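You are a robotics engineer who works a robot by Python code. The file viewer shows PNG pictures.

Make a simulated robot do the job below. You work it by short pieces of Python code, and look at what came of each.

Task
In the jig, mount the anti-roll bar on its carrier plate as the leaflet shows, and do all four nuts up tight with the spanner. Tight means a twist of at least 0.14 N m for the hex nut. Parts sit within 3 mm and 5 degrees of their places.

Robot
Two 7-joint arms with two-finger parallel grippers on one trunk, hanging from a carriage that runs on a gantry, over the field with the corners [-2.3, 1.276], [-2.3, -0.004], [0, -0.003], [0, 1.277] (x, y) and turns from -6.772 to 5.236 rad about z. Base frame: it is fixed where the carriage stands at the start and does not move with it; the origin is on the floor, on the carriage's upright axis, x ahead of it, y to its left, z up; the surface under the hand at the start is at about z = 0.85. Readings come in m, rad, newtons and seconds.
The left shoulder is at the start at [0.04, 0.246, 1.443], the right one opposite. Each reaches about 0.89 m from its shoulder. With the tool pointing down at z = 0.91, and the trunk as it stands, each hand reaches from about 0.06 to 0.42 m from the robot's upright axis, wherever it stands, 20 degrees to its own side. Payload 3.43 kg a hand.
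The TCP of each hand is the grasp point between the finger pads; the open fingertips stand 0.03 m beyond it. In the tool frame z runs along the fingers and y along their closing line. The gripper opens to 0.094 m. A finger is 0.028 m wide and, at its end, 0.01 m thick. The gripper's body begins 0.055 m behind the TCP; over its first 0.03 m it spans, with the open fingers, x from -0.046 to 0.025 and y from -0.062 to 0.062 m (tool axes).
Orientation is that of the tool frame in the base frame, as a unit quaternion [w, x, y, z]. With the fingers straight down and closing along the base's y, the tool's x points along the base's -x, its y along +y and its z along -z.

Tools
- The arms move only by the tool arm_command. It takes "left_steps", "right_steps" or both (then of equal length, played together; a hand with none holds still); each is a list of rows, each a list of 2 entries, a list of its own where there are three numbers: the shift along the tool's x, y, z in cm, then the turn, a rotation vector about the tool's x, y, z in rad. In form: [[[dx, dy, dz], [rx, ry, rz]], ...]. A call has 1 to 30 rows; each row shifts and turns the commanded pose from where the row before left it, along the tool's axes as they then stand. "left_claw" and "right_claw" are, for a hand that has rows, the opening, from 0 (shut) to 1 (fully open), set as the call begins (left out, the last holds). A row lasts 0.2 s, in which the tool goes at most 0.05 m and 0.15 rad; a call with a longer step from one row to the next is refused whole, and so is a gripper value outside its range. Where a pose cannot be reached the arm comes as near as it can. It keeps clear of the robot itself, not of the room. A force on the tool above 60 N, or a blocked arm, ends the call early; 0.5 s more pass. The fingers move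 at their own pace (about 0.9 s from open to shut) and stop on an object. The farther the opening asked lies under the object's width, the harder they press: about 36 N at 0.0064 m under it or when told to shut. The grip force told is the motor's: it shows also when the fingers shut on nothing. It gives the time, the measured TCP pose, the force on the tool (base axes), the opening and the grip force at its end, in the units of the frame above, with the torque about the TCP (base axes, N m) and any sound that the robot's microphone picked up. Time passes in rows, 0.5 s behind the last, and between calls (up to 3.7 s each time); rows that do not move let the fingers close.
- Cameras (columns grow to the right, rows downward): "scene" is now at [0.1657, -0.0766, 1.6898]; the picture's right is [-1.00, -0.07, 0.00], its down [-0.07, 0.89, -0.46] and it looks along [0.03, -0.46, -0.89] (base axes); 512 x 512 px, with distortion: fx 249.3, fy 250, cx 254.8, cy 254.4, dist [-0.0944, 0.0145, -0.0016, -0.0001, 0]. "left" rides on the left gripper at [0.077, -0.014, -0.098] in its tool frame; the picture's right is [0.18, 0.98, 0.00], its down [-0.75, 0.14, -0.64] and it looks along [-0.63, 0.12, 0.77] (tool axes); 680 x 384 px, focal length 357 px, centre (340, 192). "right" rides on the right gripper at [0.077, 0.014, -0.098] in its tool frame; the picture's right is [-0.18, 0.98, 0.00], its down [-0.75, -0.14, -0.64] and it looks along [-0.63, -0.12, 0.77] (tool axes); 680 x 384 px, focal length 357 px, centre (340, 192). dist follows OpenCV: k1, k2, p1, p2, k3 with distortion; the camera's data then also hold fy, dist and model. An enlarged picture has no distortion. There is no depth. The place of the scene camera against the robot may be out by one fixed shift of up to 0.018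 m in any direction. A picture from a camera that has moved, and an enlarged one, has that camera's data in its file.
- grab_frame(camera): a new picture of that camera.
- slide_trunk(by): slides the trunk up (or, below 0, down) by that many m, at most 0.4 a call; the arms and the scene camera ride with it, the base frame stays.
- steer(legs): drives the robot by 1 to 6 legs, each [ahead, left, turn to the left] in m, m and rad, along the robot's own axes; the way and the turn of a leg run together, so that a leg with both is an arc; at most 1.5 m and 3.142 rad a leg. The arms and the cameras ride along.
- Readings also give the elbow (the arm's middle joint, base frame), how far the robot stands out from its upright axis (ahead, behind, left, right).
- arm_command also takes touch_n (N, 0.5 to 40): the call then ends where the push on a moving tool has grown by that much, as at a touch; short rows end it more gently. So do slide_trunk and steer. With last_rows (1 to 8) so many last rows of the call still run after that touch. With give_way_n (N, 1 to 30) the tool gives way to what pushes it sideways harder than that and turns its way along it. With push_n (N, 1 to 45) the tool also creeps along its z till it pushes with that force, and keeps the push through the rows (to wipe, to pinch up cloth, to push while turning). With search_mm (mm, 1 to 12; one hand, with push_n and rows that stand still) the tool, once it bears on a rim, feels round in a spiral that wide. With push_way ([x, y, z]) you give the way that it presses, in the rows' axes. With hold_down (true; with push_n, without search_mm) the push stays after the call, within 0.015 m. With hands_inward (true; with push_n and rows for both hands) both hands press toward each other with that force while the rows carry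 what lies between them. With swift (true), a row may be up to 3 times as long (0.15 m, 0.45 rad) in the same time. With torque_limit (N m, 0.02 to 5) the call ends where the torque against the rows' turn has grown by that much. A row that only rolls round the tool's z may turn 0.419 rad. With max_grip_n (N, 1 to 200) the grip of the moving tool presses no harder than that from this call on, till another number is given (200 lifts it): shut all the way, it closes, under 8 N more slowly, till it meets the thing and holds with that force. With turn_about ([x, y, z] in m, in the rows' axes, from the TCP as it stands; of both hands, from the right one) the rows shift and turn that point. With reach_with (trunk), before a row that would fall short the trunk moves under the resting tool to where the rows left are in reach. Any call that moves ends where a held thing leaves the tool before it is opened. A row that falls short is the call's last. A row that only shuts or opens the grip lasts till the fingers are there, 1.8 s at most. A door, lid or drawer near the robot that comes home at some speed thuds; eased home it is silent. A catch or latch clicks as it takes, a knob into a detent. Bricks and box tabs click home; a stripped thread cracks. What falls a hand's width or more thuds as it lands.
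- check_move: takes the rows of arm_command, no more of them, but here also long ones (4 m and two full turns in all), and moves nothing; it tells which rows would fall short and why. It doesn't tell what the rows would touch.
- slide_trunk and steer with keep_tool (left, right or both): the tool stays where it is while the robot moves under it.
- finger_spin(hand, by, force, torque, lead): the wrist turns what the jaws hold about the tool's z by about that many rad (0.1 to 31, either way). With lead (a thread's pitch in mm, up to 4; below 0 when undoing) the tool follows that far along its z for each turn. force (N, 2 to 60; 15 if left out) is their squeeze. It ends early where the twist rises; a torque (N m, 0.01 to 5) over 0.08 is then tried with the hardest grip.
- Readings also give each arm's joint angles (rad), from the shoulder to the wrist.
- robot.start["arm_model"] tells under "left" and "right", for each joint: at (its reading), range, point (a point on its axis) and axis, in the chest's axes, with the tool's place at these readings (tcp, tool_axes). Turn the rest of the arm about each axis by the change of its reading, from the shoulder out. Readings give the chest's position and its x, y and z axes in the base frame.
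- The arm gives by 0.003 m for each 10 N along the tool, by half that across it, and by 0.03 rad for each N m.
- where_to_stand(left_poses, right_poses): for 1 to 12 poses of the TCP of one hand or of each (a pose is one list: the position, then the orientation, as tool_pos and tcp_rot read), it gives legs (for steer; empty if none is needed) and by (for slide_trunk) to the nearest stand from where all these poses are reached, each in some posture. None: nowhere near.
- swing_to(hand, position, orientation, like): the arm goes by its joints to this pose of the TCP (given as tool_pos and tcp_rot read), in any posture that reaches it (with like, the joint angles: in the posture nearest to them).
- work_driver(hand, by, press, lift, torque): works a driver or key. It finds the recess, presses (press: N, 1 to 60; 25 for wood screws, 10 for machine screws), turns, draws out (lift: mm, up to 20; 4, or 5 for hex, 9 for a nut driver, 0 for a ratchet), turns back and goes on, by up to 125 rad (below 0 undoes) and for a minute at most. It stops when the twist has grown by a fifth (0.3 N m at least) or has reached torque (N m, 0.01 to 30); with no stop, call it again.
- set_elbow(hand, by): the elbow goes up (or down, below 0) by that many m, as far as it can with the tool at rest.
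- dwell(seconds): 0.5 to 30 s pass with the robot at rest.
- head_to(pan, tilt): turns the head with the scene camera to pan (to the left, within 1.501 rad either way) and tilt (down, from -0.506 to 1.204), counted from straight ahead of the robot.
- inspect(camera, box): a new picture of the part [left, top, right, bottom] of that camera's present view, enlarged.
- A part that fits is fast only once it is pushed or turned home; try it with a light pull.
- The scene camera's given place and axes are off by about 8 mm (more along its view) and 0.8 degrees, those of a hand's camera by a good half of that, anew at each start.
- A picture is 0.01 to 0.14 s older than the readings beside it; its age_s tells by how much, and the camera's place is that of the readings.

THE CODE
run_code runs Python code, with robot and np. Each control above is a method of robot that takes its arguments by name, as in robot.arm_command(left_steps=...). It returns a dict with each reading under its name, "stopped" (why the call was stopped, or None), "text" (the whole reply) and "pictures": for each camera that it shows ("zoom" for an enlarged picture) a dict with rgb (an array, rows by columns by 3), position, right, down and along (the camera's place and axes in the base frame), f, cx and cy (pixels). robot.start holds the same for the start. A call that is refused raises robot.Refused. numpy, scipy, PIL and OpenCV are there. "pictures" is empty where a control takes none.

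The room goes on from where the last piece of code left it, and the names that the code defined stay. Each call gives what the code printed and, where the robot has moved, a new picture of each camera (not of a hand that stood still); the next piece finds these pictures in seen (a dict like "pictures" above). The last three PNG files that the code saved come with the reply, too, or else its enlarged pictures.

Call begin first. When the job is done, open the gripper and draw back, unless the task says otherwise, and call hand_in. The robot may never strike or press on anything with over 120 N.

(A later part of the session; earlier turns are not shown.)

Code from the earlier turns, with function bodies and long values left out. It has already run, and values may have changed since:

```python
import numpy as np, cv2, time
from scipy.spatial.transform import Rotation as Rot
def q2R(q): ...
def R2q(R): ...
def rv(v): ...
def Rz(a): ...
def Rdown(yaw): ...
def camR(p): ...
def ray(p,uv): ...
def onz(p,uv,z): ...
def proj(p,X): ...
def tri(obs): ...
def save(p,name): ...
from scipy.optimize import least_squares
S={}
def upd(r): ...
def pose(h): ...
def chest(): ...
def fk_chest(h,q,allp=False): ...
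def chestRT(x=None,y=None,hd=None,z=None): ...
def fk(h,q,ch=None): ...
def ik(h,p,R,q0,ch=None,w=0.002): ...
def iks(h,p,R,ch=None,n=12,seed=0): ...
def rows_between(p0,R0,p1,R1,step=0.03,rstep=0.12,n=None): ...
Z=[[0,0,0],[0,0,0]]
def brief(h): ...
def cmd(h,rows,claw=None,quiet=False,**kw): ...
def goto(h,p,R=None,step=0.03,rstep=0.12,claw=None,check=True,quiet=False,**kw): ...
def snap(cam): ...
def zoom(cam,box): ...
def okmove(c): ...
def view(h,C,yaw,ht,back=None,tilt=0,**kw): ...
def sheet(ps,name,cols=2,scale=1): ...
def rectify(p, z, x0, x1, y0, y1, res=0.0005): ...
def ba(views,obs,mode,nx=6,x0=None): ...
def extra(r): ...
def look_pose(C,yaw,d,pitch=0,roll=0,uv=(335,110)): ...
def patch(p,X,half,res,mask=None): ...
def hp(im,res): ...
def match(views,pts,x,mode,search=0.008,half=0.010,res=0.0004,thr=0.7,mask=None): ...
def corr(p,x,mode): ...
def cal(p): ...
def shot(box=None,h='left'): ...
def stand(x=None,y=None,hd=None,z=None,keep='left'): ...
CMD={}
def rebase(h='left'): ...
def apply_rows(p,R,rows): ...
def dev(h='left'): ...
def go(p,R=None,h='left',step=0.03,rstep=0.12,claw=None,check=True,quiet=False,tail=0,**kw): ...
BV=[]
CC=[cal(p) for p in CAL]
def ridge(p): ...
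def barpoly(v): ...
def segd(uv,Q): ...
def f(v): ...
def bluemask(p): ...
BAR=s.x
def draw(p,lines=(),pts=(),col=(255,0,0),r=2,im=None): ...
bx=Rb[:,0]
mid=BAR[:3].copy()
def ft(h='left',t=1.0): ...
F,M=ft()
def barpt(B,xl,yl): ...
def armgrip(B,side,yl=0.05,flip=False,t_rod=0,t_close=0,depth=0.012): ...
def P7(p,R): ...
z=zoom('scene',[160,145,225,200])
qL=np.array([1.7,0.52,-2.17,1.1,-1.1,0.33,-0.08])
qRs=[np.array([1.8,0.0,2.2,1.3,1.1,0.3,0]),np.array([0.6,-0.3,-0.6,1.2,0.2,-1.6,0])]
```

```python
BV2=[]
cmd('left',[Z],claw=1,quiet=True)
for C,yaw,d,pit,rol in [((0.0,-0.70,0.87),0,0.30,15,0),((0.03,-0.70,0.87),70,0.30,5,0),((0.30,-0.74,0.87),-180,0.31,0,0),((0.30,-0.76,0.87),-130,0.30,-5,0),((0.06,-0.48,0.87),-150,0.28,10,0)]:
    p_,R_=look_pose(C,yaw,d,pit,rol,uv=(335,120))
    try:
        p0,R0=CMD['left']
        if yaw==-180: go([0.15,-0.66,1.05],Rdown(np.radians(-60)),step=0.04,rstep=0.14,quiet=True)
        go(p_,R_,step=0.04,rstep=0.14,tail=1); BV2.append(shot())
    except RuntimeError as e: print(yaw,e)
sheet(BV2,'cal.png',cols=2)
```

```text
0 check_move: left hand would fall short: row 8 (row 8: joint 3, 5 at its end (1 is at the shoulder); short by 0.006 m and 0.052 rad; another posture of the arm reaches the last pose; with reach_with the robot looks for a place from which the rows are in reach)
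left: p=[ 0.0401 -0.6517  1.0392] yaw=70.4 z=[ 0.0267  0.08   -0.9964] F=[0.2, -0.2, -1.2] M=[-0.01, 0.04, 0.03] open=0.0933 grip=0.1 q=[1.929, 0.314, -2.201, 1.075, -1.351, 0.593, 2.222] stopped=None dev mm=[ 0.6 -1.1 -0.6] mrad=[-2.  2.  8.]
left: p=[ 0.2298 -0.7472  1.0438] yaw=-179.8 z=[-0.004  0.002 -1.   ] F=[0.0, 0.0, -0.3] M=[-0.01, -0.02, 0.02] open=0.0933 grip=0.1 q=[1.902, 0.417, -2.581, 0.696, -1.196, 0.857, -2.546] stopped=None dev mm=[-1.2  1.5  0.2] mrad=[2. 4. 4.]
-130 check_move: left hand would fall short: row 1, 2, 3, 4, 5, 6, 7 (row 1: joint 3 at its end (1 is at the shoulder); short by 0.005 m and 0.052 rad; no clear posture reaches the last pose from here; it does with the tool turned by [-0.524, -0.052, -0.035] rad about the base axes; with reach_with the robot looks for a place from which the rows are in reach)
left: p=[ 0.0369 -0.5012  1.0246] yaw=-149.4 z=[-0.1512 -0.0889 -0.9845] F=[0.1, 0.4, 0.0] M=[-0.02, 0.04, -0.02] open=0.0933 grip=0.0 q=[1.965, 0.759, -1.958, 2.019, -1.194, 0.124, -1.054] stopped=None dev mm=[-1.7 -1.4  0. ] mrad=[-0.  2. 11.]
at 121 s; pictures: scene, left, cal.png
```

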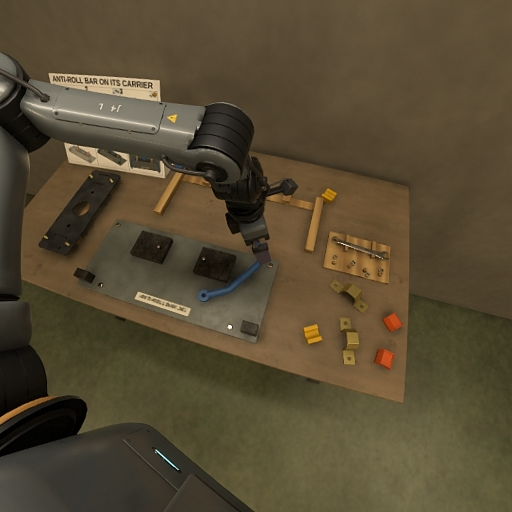

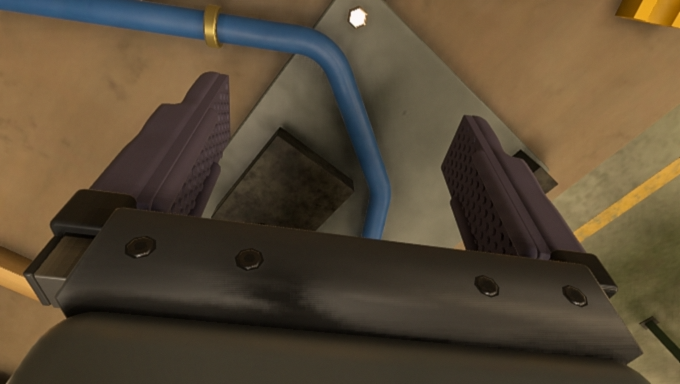

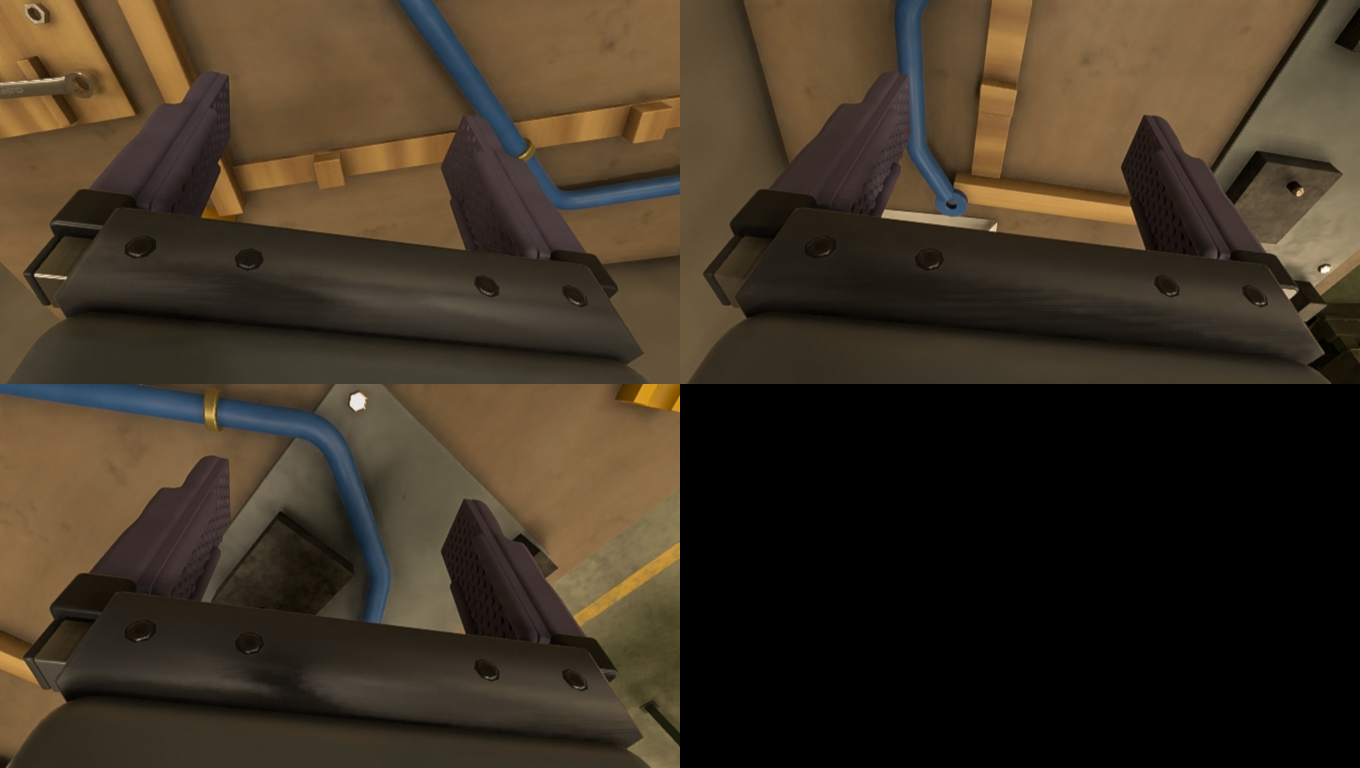

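```python
def fitbar(views,B0,shape=False):
    G=[ridge(p) for p in views]
    def f(v):
        B=np.r_[v,B0[len(v):]]; Lp=barpoly(B); out=[]
        pts=np.vstack([np.linspace(a,b,3)[:-1] for a,b in zip(Lp[:-1],Lp[1:])]+[Lp[-1:]])
        for p,g in zip(views,G):
            if len(g)==0: continue
            ok=((pts-p['position'])@p['along'])>0.03
            out.append(segd(g[:,:2],proj(p,pts[ok])) if ok.sum()>1 else np.zeros(len(g)))
        return np.concatenate(out)
    n=9 if shape else 6
    s=least_squares(f,B0[:n],loss='soft_l1',x_scale=0.002); s=least_squares(f,s.x,loss='cauchy',x_scale=0.002)
    print('bar fit',s.x,np.median(np.abs(s.fun))); return np.r_[s.x,B0[n:]]
BAR2=fitbar(BV2,BAR); print(barpoly(BAR2))
def topmap(p,z,x0,x1,y0,y1,res=0.0005,grid=0.02,marks=()):
    im=np.ascontiguousarray(rectify(p,z,x0,x1,y0,y1,res)); ov=im.copy()
    gx=np.arange(np.ceil(x0/grid),np.floor(x1/grid)+1)*grid; gy=np.arange(np.ceil(y0/grid),np.floor(y1/grid)+1)*grid
    for x in gx: u=int(round((x1-x)/res)); cv2.line(ov,(u,0),(u,im.shape[0]),(0,255,255),1)
    for y in gy: v=int(round((y-y0)/res)); cv2.line(ov,(0,v),(im.shape[1],v),(0,255,255),1)
    im=cv2.addWeighted(ov,0.25,im,0.75,0)
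    for x in gx: cv2.putText(im,f'{x*1000:.0f}',(int((x1-x)/res)-12,10),0,0.35,(255,255,255),1,cv2.LINE_AA)
    for y in gy: cv2.putText(im,f'{y*1000:.0f}',(0,int((y-y0)/res)+4),0,0.35,(255,255,255),1,cv2.LINE_AA)
    for L in marks:
        L=np.atleast_2d(L); uv=np.c_[(x1-L[:,0])/res,(L[:,1]-y0)/res]
        if len(L)==1: cv2.drawMarker(im,tuple(int(round(a)) for a in uv[0]),(255,0,0),cv2.MARKER_CROSS,9,1)
        else: cv2.polylines(im,[(uv*16).round().astype(np.int32)],False,(255,0,0),1,cv2.LINE_AA,4)
    return im
sheet([topmap(p,0.870,-0.14,0.46,-0.86,-0.54,0.0007) for p in (BV[0],BV2[0],BV2[1],BV[2])],'z0.png',cols=2)
```

```text
bar fit [ 0.1255 -0.6746  0.8728  0.0567 -0.0273 -1.0023] 0.2554609219076428
[[ 0.1538 -0.3679  0.8849]
 [ 0.0861 -0.4105  0.8801]
 [ 0.0261 -0.5189  0.8733]
 [ 0.2249 -0.8303  0.8722]
 [ 0.3485 -0.8215  0.8786]
 [ 0.4157 -0.7781  0.8834]]
at 121 s; pictures: z0.png
```

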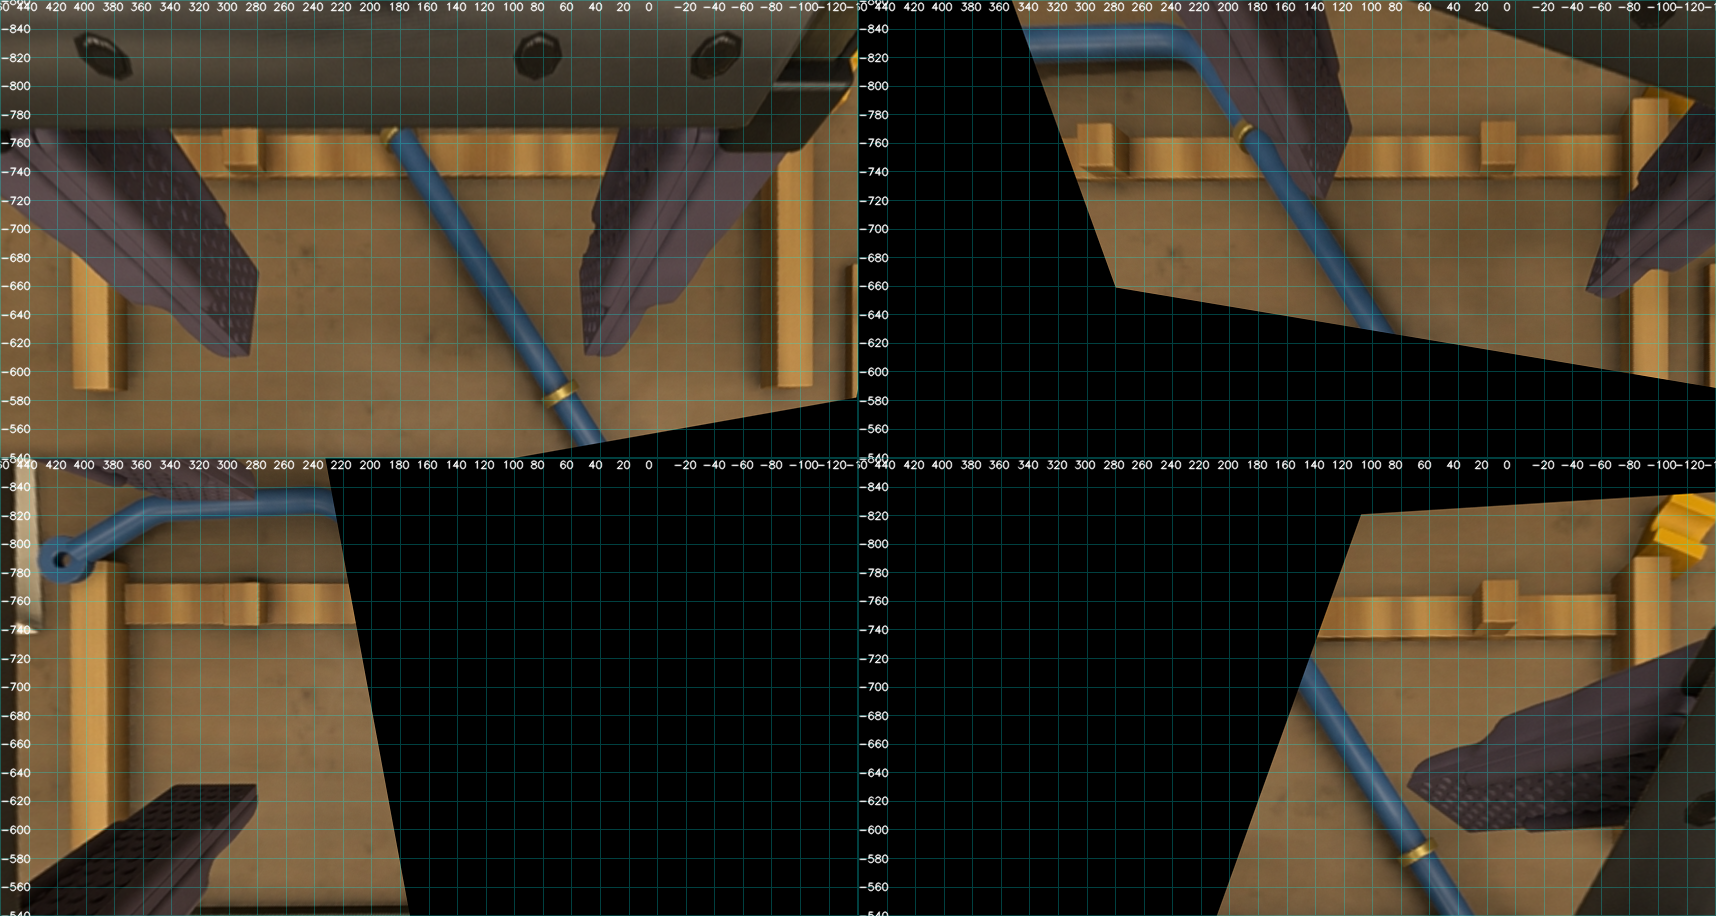

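```python
BS=BAR2.copy(); BS[2]=0.8712
BS[9:11]=[0.2435,0.178]
BR=BS.copy(); BR[:6]=[0.1515,-0.759,0.879,0,0,0.008]
def T_of(B): return B[:3].copy(),rv(B[3:6])
def bar_path(B0,B1,lift,n,pivot=(0.2435,0.178,0)):
    p0,R0=T_of(B0);p1,R1=T_of(B1); pv=np.array(pivot); a=p0+R0@pv; b=p1+R1@pv; w=Rot.from_matrix(R0.T@R1).as_rotvec(); out=[]
    for s in np.linspace(0,1,n+1):
        R=R0@rv(w*s); out.append((a+(b-a)*s-R@pv+[0,0,lift],R))
    return out
def rel(Tb,Th): return Tb[1].T@(Th[0]-Tb[0]),Tb[1].T@Th[1]
def comp(Tb,Tr): return Tb[0]+Tb[1]@Tr[0],Tb[1]@Tr[1]
path=[T_of(BS)]+bar_path(BS,BR,0.05,5)+[T_of(BR)]
def trace(h,G,q0,ch):
    Tr=rel(T_of(BS),G); q=q0; o=[]
    for Tb in path:
        p_,R_=comp(Tb,Tr); q,e,er,mg=ik(h,p_,R_,q,ch); o.append((q,e,mg))
    return o
for hd,zt in((-100,1.28),(-103,1.28),(-103,1.31),(-106,1.30)):
    ch=chestRT(0,0,np.radians(hd),zt); print(hd,zt)
    for flip in(False,True):
        G=armgrip(BS,1,yl=0.07,flip=flip,t_rod=27 if flip else -27,depth=0.011)
        o=trace('left',G,np.array([1.5,0.52,-2.0,0.7,-0.8,0.33,-2.5 if flip else 0]),ch); print('  L',flip,o[0][0].round(2),[round(a[1],3) for a in o],[round(a[2],2) for a in o],o[-1][0].round(2))
    for flip in(False,True):
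      for tc in(-12,-20):
        G=armgrip(BS,-1,yl=0.03,flip=flip,t_close=-tc if flip else tc,depth=0.009)
        o=trace('right',G,np.array([0.6,-0.3,-0.6,1.2,0.2,-1.6,0]),ch); print('  R',flip,tc,G[1][:,2].round(2),o[0][0].round(2),[round(a[1],3) for a in o],[round(a[2],2) for a in o],o[-1][0].round(2))
```

```text
.39 -0.07  0.18 -0.   -0.96 -0.31]
  R True -12 [-0.1  -0.18 -0.98] [ 0.49 -0.27 -0.83  1.35 -0.03 -1.79 -1.93] [np.float64(0.0), np.float64(0.0), np.float64(0.0), np.float64(0.0), np.float64(0.0), np.float64(0.0), np.float64(0.018), np.float64(0.027)] [np.float64(0.13), np.float64(0.1), np.float64(0.16), np.float64(0.12), np.float64(0.15), np.float64(0.15), np.float64(0.0), np.float64(0.0)] [ 1.18 -0.35 -0.31  0.18 -0.37 -1.03 -3.  ]
  R True -20 [-0.17 -0.3  -0.94] [ 0.53 -0.2  -0.97  1.39 -0.07 -1.75 -1.79] [np.float64(0.0), np.float64(0.0), np.float64(0.0), np.float64(0.0), np.float64(0.0), np.float64(0.0), np.float64(0.005), np.float64(0.013)] [np.float64(0.2), np.float64(0.14), np.float64(0.23), np.float64(0.21), np.float64(0.24), np.float64(0.31), np.float64(0.0), np.float64(0.0)] [ 1.39 -0.38 -2.57  0.25 -0.53  0.6  -0.97]
-103 1.28
  L False [ 1.34  0.51 -1.69  0.41 -0.83  0.01  0.26] [np.float64(0.0), np.float64(0.0), np.float64(0.0), np.float64(0.0), np.float64(0.0), np.float64(0.0), np.float64(0.0), np.float64(0.0)] [np.float64(0.37), np.float64(0.7), np.float64(0.72), np.float64(0.71), np.float64(0.58), np.float64(0.44), np.float64(0.33), np.float64(0.45)] [ 0.46  0.5  -0.    1.32 -0.6  -1.56  0.18]
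  L True [ 1.43  0.52 -2.1   0.54 -0.7   0.2  -2.55] [np.float64(0.0), np.float64(0.0), np.float64(0.0), np.float64(0.0), np.float64(0.0), np.float64(0.0), np.float64(0.0), np.float64(0.0)] [np.float64(0.45), np.float64(0.42), np.float64(0.56), np.float64(0.46), np.float64(0.36), np.float64(0.27), np.float64(0.21), np.float64(0.26)] [ 1.43  0.83 -1.82  1.16 -1.21 -0.45 -1.47]
  R False -12 [-0.1  -0.18 -0.98] [ 0.52 -0.3  -0.92  1.29  0.22 -1.76  1.  ] [np.float64(0.0), np.float64(0.0), np.float64(0.0), np.float64(0.0), np.float64(0.0), np.float64(0.0), np.float64(0.026), np.float64(0.034)] [np.float64(0.1), np.float64(0.09), np.float64(0.15), np.float64(0.13), np.float64(0.12), np.float64(0.07), np.float64(0.0), np.float64(0.0)] [ 1.14 -0.4  -0.24  0.24 -0.21 -1.07 -0.06]
  R False -20 [-0.17 -0.3  -0.94] [ 0.55 -0.24 -1.06  1.34  0.17 -1.73  1.17] [np.float64(0.0), np.float64(0.0), np.float64(0.0), np.float64(0.0), np.float64(0.0), np.float64(0.0), np.float64(0.007), np.float64(0.017)] [np.float64(0.16), np.float64(0.15), np.float64(0.23), np.float64(0.2), np.float64(0.2), np.float64(0.19), np.float64(0.0), np.float64(0.0)] [ 1.13 -0.4  -0.21  0.22 -0.18 -0.95 -0.11]
  R True -12 [-0.1  -0.18 -0.98] [ 0.5  -0.31 -0.84  1.29 -0.07 -1.76 -1.92] [np.float64(0.0), np.float64(0.0), np.float64(0.0), np.float64(0.0), np.float64(0.0), np.float64(0.0), np.float64(0.027), np.float64(0.036)] [np.float64(0.09), np.float64(0.08), np.float64(0.11), np.float64(0.08), np.float64(0.14), np.float64(0.07), np.float64(0.0), np.float64(0.0)] [ 1.18 -0.39 -0.34  0.18 -0.37 -1.02 -3.  ]
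  R True -20 [-0.17 -0.3  -0.94] [ 0.54 -0.25 -0.99  1.34 -0.1  -1.73 -1.78] [np.float64(0.0), np.float64(0.0), np.float64(0.0), np.float64(0.0), np.float64(0.0), np.float64(0.0), np.float64(0.009), np.float64(0.019)] [np.float64(0.16), np.float64(0.14), np.float64(0.2), np.float64(0.17), np.float64(0.23), np.float64(0.21), np.float64(0.0), np.float64(0.0)] [ 1.16 -0.38 -0.36  0.18 -0.37 -0.89 -3.  ]
-103 1.31
  L False [ 1.33  0.43 -2.1   0.34 -0.66  0.27  0.56] [np.float64(0.0), np.float64(0.0), np.float64(0.0), np.float64(0.0), np.float64(0.0), np.float64(0.0), np.float64(0.0), np.float64(0.0)] [np.float64(0.31), np.float64(0.64), np.float64(0.76), np.float64(0.73), np.float64(0.68), np.float64(0.53), np.float64(0.4), np.float64(0.55)] [ 0.48  0.54 -0.09  1.23 -0.69 -1.46  0.33]
  L True [ 1.37  0.44 -2.21  0.41 -0.6   0.29 -2.47] [np.float64(0.0), np.float64(0.0), np.float64(0.0), np.float64(0.0), np.float64(0.0), np.float64(0.0), np.float64(0.0), np.float64(0.0)] [np.float64(0.35), np.float64(0.43), np.float64(0.56), np.float64(0.51), np.float64(0.4), np.float64(0.31), np.float64(0.24), np.float64(0.3)] [ 1.31  0.82 -1.7   1.09 -1.17 -0.52 -1.55]
  R False -12 [-0.1  -0.18 -0.98] [ 0.49 -0.3  -0.89  1.23  0.08 -1.69  1.12] [np.float64(0.0), np.float64(0.0), np.float64(0.0), np.float64(0.0), np.float64(0.0), np.float64(0.0), np.float64(0.031), np.float64(0.041)] [np.float64(0.1), np.float64(0.1), np.float64(0.15), np.float64(0.13), np.float64(0.16), np.float64(0.06), np.float64(0.0), np.float64(0.0)] [ 1.1  -0.4  -0.25  0.23 -0.17 -1.02 -0.1 ]
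  R False -20 [-0.17 -0.3  -0.94] [ 0.53 -0.23 -1.05  1.28  0.06 -1.66  1.26] [np.float64(0.0), np.float64(0.0), np.float64(0.0), np.float64(0.0), np.float64(0.0), np.float64(0.0), np.float64(0.012), np.float64(0.024)] [np.float64(0.17), np.float64(0.16), np.float64(0.23), np.float64(0.22), np.float64(0.26), np.float64(0.19), np.float64(0.0), np.float64(0.0)] [ 1.08 -0.4  -0.2   0.21 -0.14 -0.9  -0.16]
  R True -12 [-0.1  -0.18 -0.98] [ 0.49 -0.31 -0.82  1.23 -0.22 -1.69 -1.79] [np.float64(0.0), np.float64(0.0), np.float64(0.0), np.float64(0.0), np.float64(0.0), np.float64(0.0), np.float64(0.032), np.float64(0.043)] [np.float64(0.1), np.float64(0.09), np.float64(0.12), np.float64(0.11), np.float64(0.17), np.float64(0.06), np.float64(0.0), np.float64(0.0)] [ 1.14 -0.39 -0.38  0.18 -0.35 -0.97 -3.  ]
  R True -20 [-0.17 -0.3  -0.94] [ 0.53 -0.24 -0.98  1.27 -0.22 -1.66 -1.66] [np.float64(0.0), np.float64(0.0), np.float64(0.0), np.float64(0.0), np.float64(0.0), np.float64(0.0), np.float64(0.015), np.float64(0.027)] [np.float64(0.16), np.float64(0.15), np.float64(0.21), np.float64(0.22), np.float64(0.3), np.float64(0.2), np.float64(0.0), np.float64(0.0)] [ 1.12 -0.37 -0.39  0.18 -0.36 -0.83 -3.  ]
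-106 1.3
  L False [ 0.82  0.47 -0.04  0.67 -0.55 -0.97 -0.92] [np.float64(0.0), np.float64(0.0), np.float64(0.0), np.float64(0.0), np.float64(0.0), np.float64(0.0), np.float64(0.0), np.float64(0.0)] [np.float64(0.64), np.float64(0.75), np.float64(0.73), np.float64(0.73), np.float64(0.61), np.float64(0.47), np.float64(0.36), np.float64(0.49)] [ 0.38  0.44 -0.08  1.33  0.59 -1.52 -0.83]
  L True [ 1.4   0.62 -2.05  0.61 -0.68  0.13 -2.56] [np.float64(0.0), np.float64(0.0), np.float64(0.0), np.float64(0.0), np.float64(0.0), np.float64(0.0), np.float64(0.0), np.float64(0.0)] [np.float64(0.44), np.float64(0.42), np.float64(0.57), np.float64(0.48), np.float64(0.38), np.float64(0.29), np.float64(0.22), np.float64(0.28)] [ 1.35  0.91 -1.75  1.18 -1.18 -0.5  -1.49]
  R False -12 [-0.1  -0.18 -0.98] [ 0.5  -0.35 -0.91  1.2   0.06 -1.69  1.12] [np.float64(0.0), np.float64(0.0), np.float64(0.0), np.float64(0.0), np.float64(0.0), np.float64(0.004), np.float64(0.042), np.float64(0.051)] [np.float64(0.05), np.float64(0.05), np.float64(0.1), np.float64(0.08), np.float64(0.1), np.float64(0.0), np.float64(0.0), np.float64(0.0)] [ 1.08 -0.4  -0.35  0.3  -0.34 -1.03  0.07]
  R False -20 [-0.17 -0.3  -0.94] [ 0.54 -0.28 -1.06  1.25  0.04 -1.66  1.25] [np.float64(0.0), np.float64(0.0), np.float64(0.0), np.float64(0.0), np.float64(0.0), np.float64(0.0), np.float64(0.024), np.float64(0.034)] [np.float64(0.12), np.float64(0.11), np.float64(0.18), np.float64(0.17), np.float64(0.2), np.float64(0.11), np.float64(0.0), np.float64(0.0)] [ 1.07 -0.4  -0.35  0.27 -0.31 -0.9   0.04]
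  R True -12 [-0.1  -0.18 -0.98] [ 0.51 -0.35 -0.85  1.19 -0.21 -1.69 -1.81] [np.float64(0.0), np.float64(0.0), np.float64(0.0), np.float64(0.0), np.float64(0.0), np.float64(0.004), np.float64(0.042), np.float64(0.051)] [np.float64(0.05), np.float64(0.04), np.float64(0.08), np.float64(0.07), np.float64(0.11), np.float64(0.0), np.float64(0.0), np.float64(0.0)] [ 1.1  -0.4  -0.39  0.27 -0.38 -1.01 -3.  ]
  R True -20 [-0.17 -0.3  -0.94] [ 0.54 -0.29 -1.01  1.24 -0.21 -1.66 -1.69] [np.float64(0.0), np.float64(0.0), np.float64(0.0), np.float64(0.0), np.float64(0.0), np.float64(0.0), np.float64(0.024), np.float64(0.034)] [np.float64(0.12), np.float64(0.1), np.float64(0.16), np.float64(0.17), np.float64(0.24), np.float64(0.11), np.float64(0.0), np.float64(0.0)] [ 1.1  -0.4  -0.41  0.23 -0.37 -0.86 -3.  ]
at 121 s; pictures: none, as the robot has not moved
```

```python
def toolcam(p):
    t,R=p['toolbest']; q=dict(p); q['position']=R.T@(p['position']-t); q['right'],q['down'],q['along']=(R.T@camR(p)).T; return q
def planemap(p,O,A,B,a0,a1,b0,b1,res=0.0001,grid=0.005,gain=1.0):
    a=np.arange(a0,a1,res); b=np.arange(b0,b1,res); AA,BB=np.meshgrid(a,b)
    X=np.array(O)+AA.ravel()[:,None]*np.array(A)+BB.ravel()[:,None]*np.array(B)
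    uv=proj(p,X).astype(np.float32).reshape(AA.shape+(2,)); im=cv2.remap(p['rgb'],uv[...,0],uv[...,1],cv2.INTER_CUBIC)
    im=np.ascontiguousarray(np.clip(255*(im/255.)**(1/gain),0,255).astype(np.uint8)); ov=im.copy()
    ga=np.arange(np.ceil(a0/grid),np.floor(a1/grid)+1)*grid; gb=np.arange(np.ceil(b0/grid),np.floor(b1/grid)+1)*grid
    for x in ga: u=int(round((x-a0)/res)); cv2.line(ov,(u,0),(u,im.shape[0]),(0,255,255),1)
    for y in gb: v=int(round((y-b0)/res)); cv2.line(ov,(0,v),(im.shape[1],v),(0,255,255),1)
    im=cv2.addWeighted(ov,0.25,im,0.75,0)
    for x in ga: cv2.putText(im,f'{x*1000:.0f}',(int((x-a0)/res)-8,10),0,0.35,(255,255,255),1,cv2.LINE_AA)
    for y in gb: cv2.putText(im,f'{y*1000:.0f}',(0,int((y-b0)/res)+4),0,0.35,(255,255,255),1,cv2.LINE_AA)
    return im
zr=toolcam(shot([420,95,580,260])); zl=toolcam(shot([110,55,270,220])); op=S['left_opening']/2; print(op,zr['position'])
sheet([planemap(zr,[0,op,0],[1,0,0],[0,0,1],-0.03,0.03,-0.03,0.04,gain=1.6),planemap(zl,[0,-op,0],[1,0,0],[0,0,1],-0.03,0.03,-0.03,0.04,gain=1.6)],'z0.png')
sheet([zr,zl],'z1.png')
```

```text
0.04665 [ 0.0765 -0.0145 -0.1037]
at 121 s; pictures: z0.png, z1.png
```

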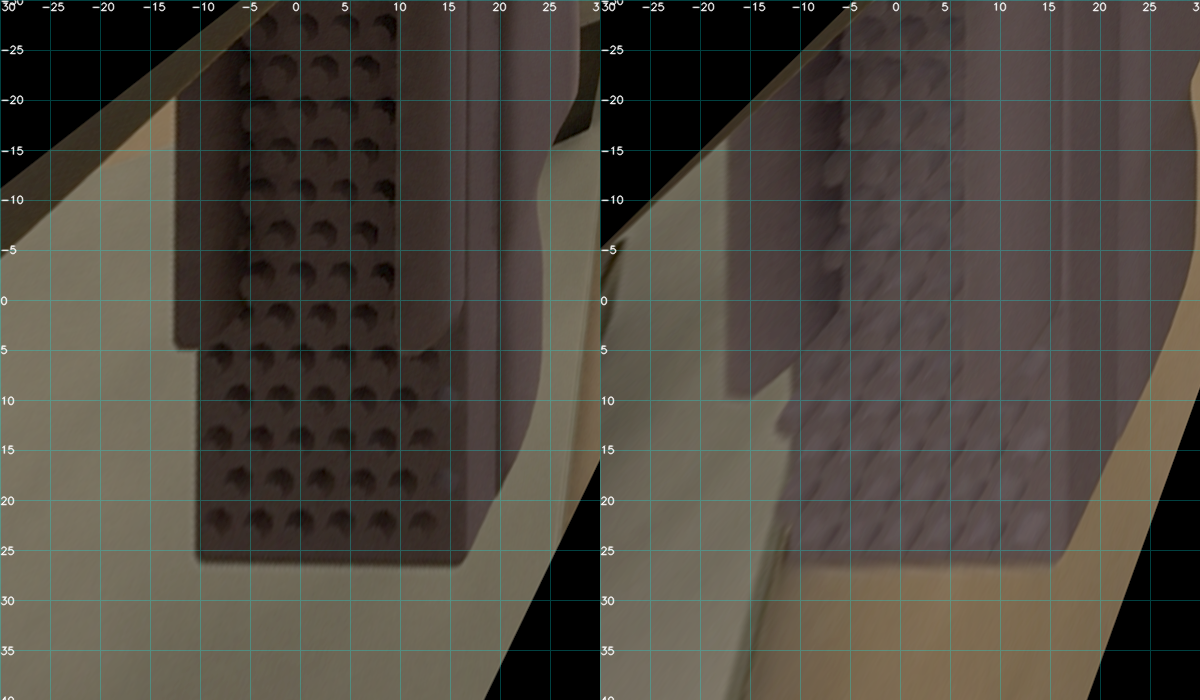

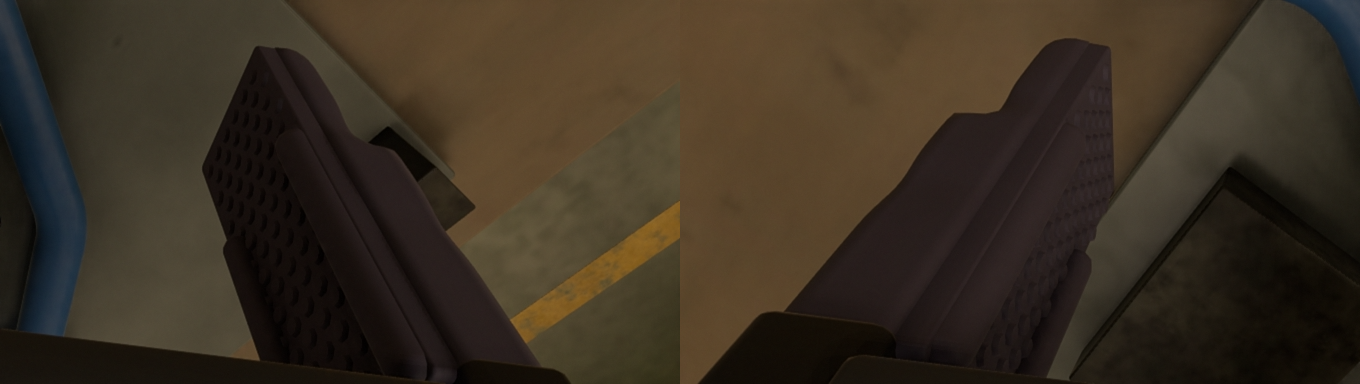

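```python
GL=armgrip(BS,1,yl=0.07,flip=True,t_rod=27,depth=0.011)
GR=armgrip(BS,-1,yl=0.03,flip=False,t_close=-15,depth=0.0075)
print(GL[0],GL[1][:,2],GR[0],GR[1][:,2])
rebase(); go([0.24,-0.68,1.03],Rdown(np.radians(-150)),step=0.04,rstep=0.14)
stand(hd=-102,z=1.40,keep=None)
ch=chestRT(z=1.28)
qR,e,er,mg=ik('right',GR[0]+[0,0,0.05],GR[1],np.array([0.52,-0.3,-0.92,1.29,0.22,-1.76,1.0]),ch); print(qR,e,mg,fk('right',qR,ch)[2])
r=upd(robot.swing_to(hand='right',position=(GR[0]+[0,0,0.17]).tolist(),orientation=R2q(GR[1]),like=qR.tolist())); print(extra(r)); print(brief('right'),S['right_elbow'])
```

```text
[ 0.3036 -0.816   0.8916] [ 0.0323 -0.4528 -0.891 ] [ 0.0454 -0.484   0.8954] [-0.1254 -0.2264 -0.9659]
left: p=[ 0.2369 -0.6769  1.0297] yaw=-150.5 z=[ 0.0019  0.0005 -1.    ] F=[0.2, -0.5, -0.9] M=[-0.01, 0.0, -0.03] open=0.0933 grip=0.1 q=[1.97, 0.759, -2.197, 1.21, -1.351, 0.387, -1.922] stopped=None dev mm=[-3.1  3.1 -0.3] mrad=[ 1. -2. -8.]
stand [0.0038, -0.003, -1.787] [-0.0002, 0.0001, 1.3997]
[ 0.5928 -0.2769 -0.9922  1.3883  0.3332 -1.8818  0.9649] 1.4352024388390027e-05 0.12457443812848062 [[-0.1779 -0.0018  1.28  ]
 [-0.2492  0.0138  1.28  ]
 [-0.2338 -0.0455  1.1989]
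 [-0.1754 -0.1992  1.0252]
 [ 0.0325 -0.381   1.0947]
 [ 0.0692 -0.441   1.1289]
 [ 0.0623 -0.4534  1.0758]]
Traceback (most recent call last):
  File "code32", line 9, in <module>
    r=upd(robot.swing_to(hand='right',position=(GR[0]+[0,0,0.17]).tolist(),orientation=R2q(GR[1]),like=qR.tolist())); print(extra(r)); print(brief('right'),S['right_elbow'])
          ~~~~~~~~~~~~~~^^^^^^^^^^^^^^^^^^^^^^^^^^^^^^^^^^^^^^^^^^^^^^^^^^^^^^^^^^^^^^^^^^^^^^^^^^^^^^^^^^^^^^^^^^^
Refused: it found no way there; nothing moved
at 127 s; pictures: scene, right, left
```

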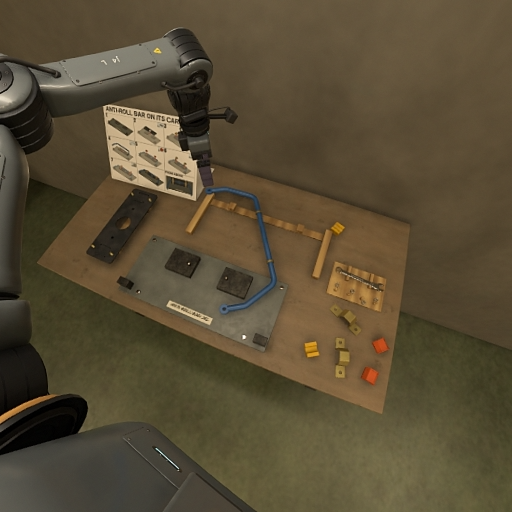

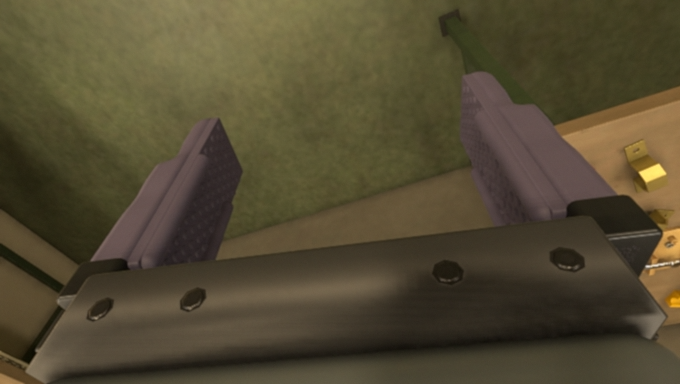

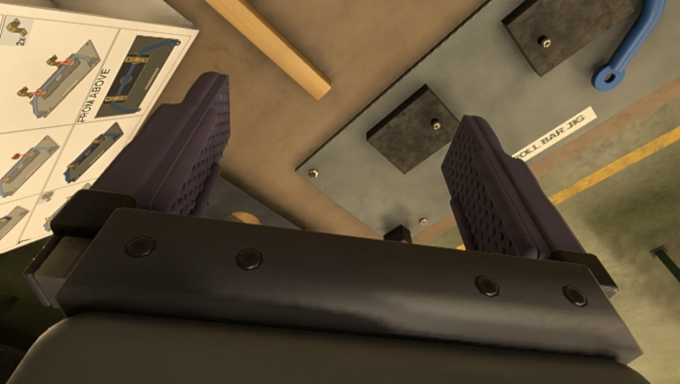

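```python
COV={}
def rebase(h='left'):
    p=cal(snap(h)) if h=='left' else None
    CMD[h]=p['toolbest'] if p else pose(h); COV[h]=np.diag([0.001**2]*3+[0.005**2]*3)
def skew(v): return np.array([[0,-v[2],v[1]],[v[2],0,-v[0]],[-v[1],v[0],0]])
def advance(h,rows,free=True):
    p0,R0=CMD[h]; p1,R1=apply_rows(p0,R0,rows); A=np.eye(6); A[:3,3:]=-skew(p1-p0)
    C=A@COV[h]@A.T+np.diag([0.0001**2]*3+[0.0003**2]*3)
    if free:
        pm,Rm=pose(h); y=np.r_[pm-p1,Rot.from_matrix(Rm@R1.T).as_rotvec()]
        K=C@np.linalg.inv(C+np.diag([0.001**2]*3+[0.005**2]*3)); d=K@y; C=(np.eye(6)-K)@C
        p1=p1+d[:3]; R1=rv(d[3:])@R1
    CMD[h]=(p1,R1); COV[h]=C
def after_stop(h,p0,p1):
    pm=pose(h)[0]; d=p1-p0; L=np.linalg.norm(d)
    CMD[h]=((p0+d*np.clip((pm-p0)@d/L**2,-0.2,1)) if L>1e-6 else pm, CMD[h][1])
    if np.linalg.norm(Rot.from_matrix(pose(h)[1]@CMD[h][1].T).as_rotvec())>0.02 or np.linalg.norm(pm-CMD[h][0])>0.004: rebase(h)
    COV[h]=COV[h]+np.diag([0.001**2]*3+[0]*3)
def go(p,R=None,h='left',step=0.03,rstep=0.12,claw=None,check=True,quiet=False,tail=0,free=True,**kw):
    p0,R0=CMD[h]; R=R0 if R is None else R
    rows=rows_between(p0,R0,np.array(p,float),R,step,rstep)+[Z]*tail
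    for i in range(0,len(rows),30):
        if check:
            c=robot.check_move(**{h+'_steps':rows[i:i+30]})
            if not okmove(c): raise RuntimeError('check_move: '+c['text'])
        r=cmd(h,rows[i:i+30],claw,quiet=True,**kw)
        if r['stopped']: after_stop(h,CMD[h][0],apply_rows(*CMD[h],rows[i:i+30])[0]); break
        advance(h,rows[i:i+30],free)
    if not quiet: print(brief(h),dev(h))
    return r
rebase('left'); rebase('right'); print(brief('right'))
go([-0.45,-0.25,1.2],Rdown(np.radians(70)),h='right',step=0.04)
go([-0.2,-0.45,1.15],Rdown(np.radians(62)),h='right',step=0.04)
try:
    r=upd(robot.swing_to(hand='right',position=(GR[0]+[0,0,0.17]).tolist(),orientation=R2q(GR[1]),like=qR.tolist())); print(extra(r)); print(brief('right'),S['right_elbow'])
except robot.Refused as e: print(e)
```

```text
right: p=[-0.5941  0.0753  1.2383] yaw=77.8 z=[ 0.0016  0.0013 -1.    ] F=[0.2, -0.2, 0.3] M=[0.02, 0.03, -0.01] open=0.0939 grip=0.0 q=[2.197, 0.449, 1.274, 2.224, 1.203, 0.428, 1.874] stopped=None
right: p=[-0.448  -0.2502  1.2015] yaw=70.0 z=[-0.0044 -0.0007 -1.    ] F=[-0.6, 0.5, -0.6] M=[0.03, 0.01, -0.01] open=0.0939 grip=0.0 q=[2.464, -0.318, 2.3, 2.33, 0.744, 0.38, 2.993] stopped=None dev mm=[ 0.6 -0.2  0.5] mrad=[ 2.  3. -2.]
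Traceback (most recent call last):
  File "code33", line 34, in <module>
    go([-0.2,-0.45,1.15],Rdown(np.radians(62)),h='right',step=0.04)
    ~~^^^^^^^^^^^^^^^^^^^^^^^^^^^^^^^^^^^^^^^^^^^^^^^^^^^^^^^^^^^^^
  File "code33", line 26, in go
    if not okmove(c): raise RuntimeError('check_move: '+c['text'])
                      ^^^^^^^^^^^^^^^^^^^^^^^^^^^^^^^^^^^^^^^^^^^^
RuntimeError: check_move: right hand would fall short: row 1, 2, 3, 4, 5, 6, 7, 8, 9 (row 1: joint 3, 7 at its end (1 is at the shoulder); short by 0.012 m and 0.0 rad; another posture of the arm reaches the last pose; with reach_with the robot looks for a place from which the rows are in reach)
at 130 s; pictures: scene, right
```

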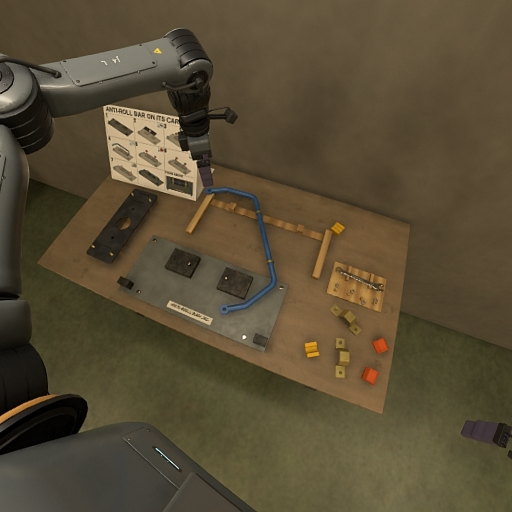

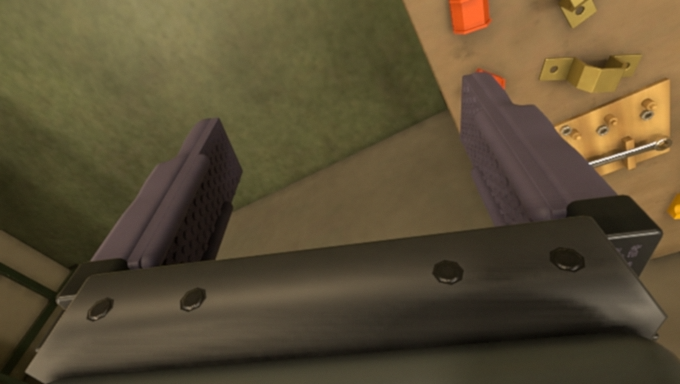

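```python
def swing(h,p,R,like):
    r=upd(robot.swing_to(hand=h,position=[float(a) for a in p],orientation=R2q(R),like=[float(a) for a in like])); e=extra(r)
    if e: print('  note',e)
    CMD[h]=(np.array(p,float),R.copy()); COV[h]=np.diag([0.0005**2]*3+[0.002**2]*3)
    print(brief(h),dev(h),S[h+'_elbow']); return r
for tp_ in ([-0.33,-0.50,1.08],[-0.40,-0.48,1.12]):
    q,e,er,mg=ik('right',np.array(tp_),GR[1],np.array([0.6,0.1,-0.2,1.3,0.2,-1.8,0.3])); print(q,e,mg,fk('right',q)[2][3])
    try: swing('right',tp_,GR[1],q); break
    except robot.Refused as e: print(e)
```

```text
[ 0.4061  0.1313 -0.2814  1.7564  0.299  -1.9033  0.2556] 1.2477538958476573e-05 0.10384065324703173 [-0.3186 -0.1354  1.1024]
it found no way there; nothing moved
[ 0.4221  0.158  -0.0917  1.8198  0.2383 -1.9931  0.1259] 1.608087221078061e-05 0.014078750204394419 [-0.3341 -0.1371  1.1073]
it found no way there; nothing moved
at 130 s; pictures: scene
```

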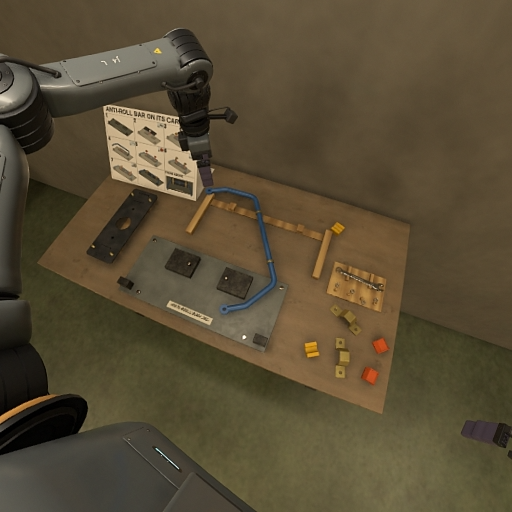

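```python
robot.head_to(pan=-0.9,tilt=0.8); save(snap('scene'),'z0.png'); robot.head_to(pan=0.3,tilt=1.15)
def jpath_ok(h,q0,q1):
    ps=np.array([fk(h,q0+(q1-q0)*s)[0] for s in np.linspace(0,1,15)]); a,b=ps[0],ps[-1]; d=b-a
    t=np.clip((ps-a)@d/max(d@d,1e-9),0,1); return np.linalg.norm(ps-a-t[:,None]*d,axis=1).max(), min(a[2],b[2])-ps[:,2].min(), ps
qc=np.array(S['right_joint angles'])
W=[qc,np.array([1.8,0.3,2.0,1.5,0.9,0.2,2.2]),np.array([1.25,0.45,1.3,1.0,1.2,-0.4,1.6]),np.array([0.8,0.45,0.5,1.1,0.8,-1.3,0.8]),np.array([0.5,0.2,-0.28,1.5,0.3,-1.8,0.26])]
for a,b in zip(W[:-1],W[1:]):
    d,sk,ps=jpath_ok('right',a,b); p_,R_,pts=fk('right',b); print(round(d,3),round(sk,3),p_,R_[:,2],pts[3])
```

```text
0.045 0.0 [-0.7495 -0.2103  1.0787] [-0.1851  0.0382 -0.982 ] [-0.4401 -0.2615  1.4592]
0.019 0.0 [-0.893  -0.2027  1.1261] [-0.4895  0.0497 -0.8706] [-0.4797 -0.2219  1.3161]
0.072 0.0 [-0.8411 -0.3867  1.1609] [-0.5134 -0.2635 -0.8167] [-0.4564 -0.1794  1.2119]
0.062 0.0 [-0.4033 -0.5267  1.0439] [-0.2401 -0.1427 -0.9602] [-0.3467 -0.1555  1.1217]
at 134 s; pictures: scene, z0.png
```

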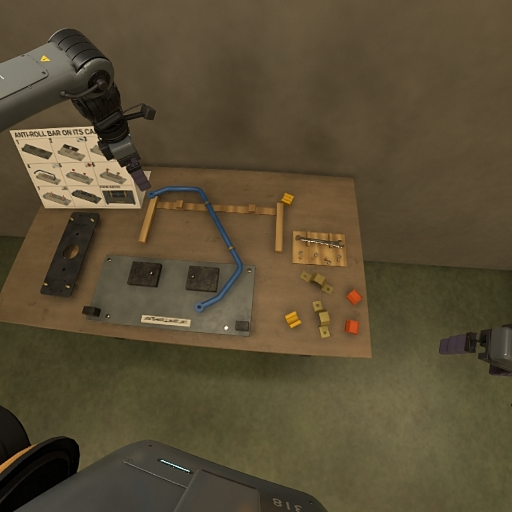

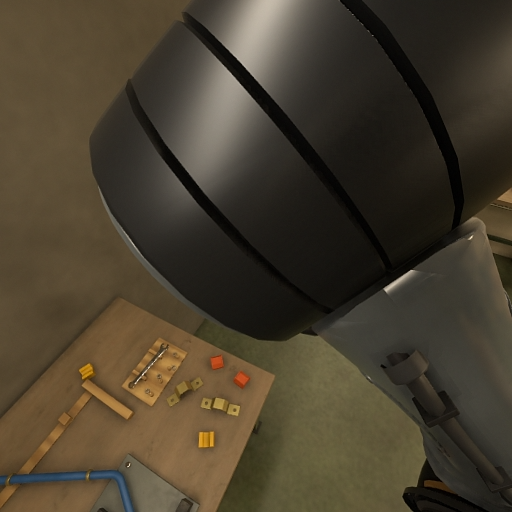

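```python
for b in W[1:]:
    p_,R_,_=fk('right',b); U,_,Vt=np.linalg.svd(R_); swing('right',p_,U@Vt,b)
```

```text
right: p=[-0.7495 -0.2093  1.0773] yaw=114.9 z=[-0.186   0.0375 -0.9818] F=[-0.4, -0.1, -0.8] M=[0.03, -0.02, 0.0] open=0.0939 grip=0.0 q=[1.812, 0.311, 2.009, 1.508, 0.881, 0.204, 2.183] stopped=None dev mm=[-0.   1.  -1.4] mrad=[-0.  1.  3.] [-0.4413, -0.2603, 1.4589]
right: p=[-0.8914 -0.2029  1.1273] yaw=-171.7 z=[-0.491   0.0476 -0.8699] F=[-0.2, 0.4, 0.4] M=[0.0, 0.03, -0.04] open=0.0939 grip=0.1 q=[1.272, 0.45, 1.323, 1.014, 1.194, -0.375, 1.571] stopped=None dev mm=[ 1.4  1.1 -0.1] mrad=[-1.  2.  3.] [-0.4787, -0.2242, 1.3178]
right: p=[-0.8385 -0.3878  1.1598] yaw=-56.8 z=[-0.5141 -0.2618 -0.8168] F=[-0.1, 0.3, 0.0] M=[0.02, -0.01, 0.01] open=0.0939 grip=0.0 q=[0.798, 0.447, 0.506, 1.107, 0.829, -1.297, 0.771] stopped=None dev mm=[ 0.9 -0.5  0.8] mrad=[2. 1. 0.] [-0.4549, -0.1779, 1.2123]
right: p=[-0.4024 -0.5259  1.045 ] yaw=57.5 z=[-0.2445 -0.1427 -0.9591] F=[-0.2, 0.8, -0.6] M=[0.0, 0.0, 0.0] open=0.0939 grip=0.2 q=[0.497, 0.211, -0.288, 1.508, 0.326, -1.806, 0.248] stopped=None dev mm=[1.  0.6 0.7] mrad=[-1.  4. -3.] [-0.3464, -0.1565, 1.1213]
at 141 s; pictures: scene, right
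```

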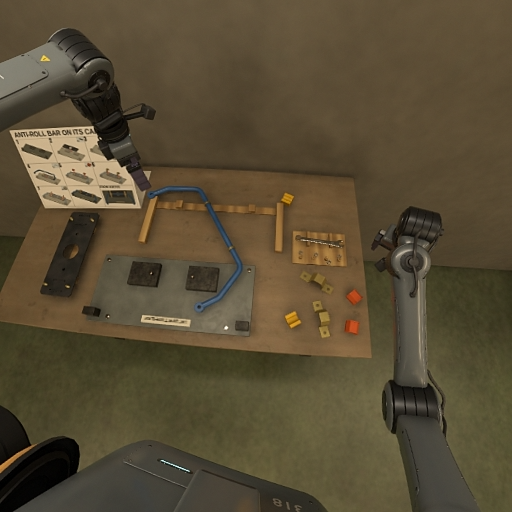

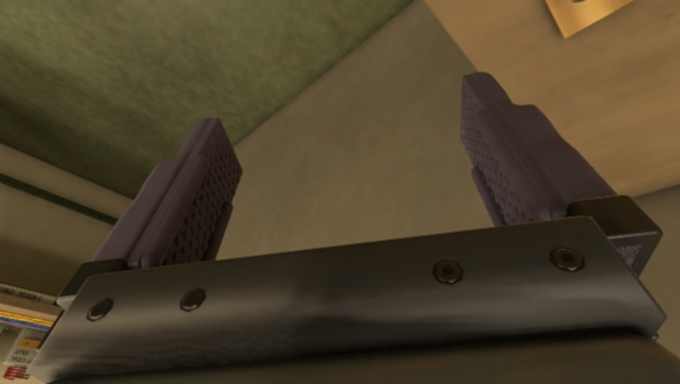

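```python
go(GR[0]+[0,0,0.17],GR[1],h='right',step=0.04,claw=0.4); print(S['right_elbow'])
go(GL[0]+[0,0,0.17],GL[1],h='left',step=0.04,claw=0.4); print(S['left_elbow'])
def both_rows(TL,TR,step=0.02,rstep=0.08,start=None):
    rl=[];rr=[]; a,b=start or (CMD['left'],CMD['right'])
    for l,r_ in zip(TL,TR):
        n=max(len(rows_between(*a,*l,step,rstep)),len(rows_between(*b,*r_,step,rstep)))
        rl+=rows_between(*a,*l,n=n); rr+=rows_between(*b,*r_,n=n); a,b=l,r_
    return rl,rr
rl,rr=both_rows([(GL[0]+[0,0,0.12],GL[1]),(GL[0]+[0,0,0.16],GL[1])],[(GR[0]+[0,0,0.12],GR[1]),(GR[0]+[0,0,0.16],GR[1])])
print(robot.check_move(left_steps=rl,right_steps=rr)['text'])
```

```text
right: p=[ 0.042  -0.4846  1.0656] yaw=60.9 z=[-0.128  -0.2246 -0.966 ] F=[-0.1, -0.6, -0.1] M=[-0.05, -0.02, 0.01] open=0.0376 grip=0.0 q=[0.611, -0.267, -1.016, 1.381, 0.421, -1.89, 0.906] stopped=None dev mm=[-2.7 -0.3  0.1] mrad=[ 1.  2. -3.]
[-0.1773, -0.2034, 1.1452]
left: p=[ 0.305  -0.8167  1.0597] yaw=-176.0 z=[ 0.0333 -0.4505 -0.8922] F=[-0.3, -0.5, 0.5] M=[0.03, -0.03, 0.01] open=0.0377 grip=0.1 q=[1.588, 0.531, -2.253, 0.668, -0.714, 0.246, -2.449] stopped=None dev mm=[ 0.5 -0.5 -0.8] mrad=[ 0. -0. -1.]
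[0.3166, -0.4199, 1.3832]
right hand would fall short: row 2, 3 (row 2: the arm would meet the robot's body; short by 0.015 m and 0.0 rad; another posture of the arm reaches the last pose; with reach_with the robot looks for a place from which the rows are in reach)
at 146 s; pictures: scene, right, left
```

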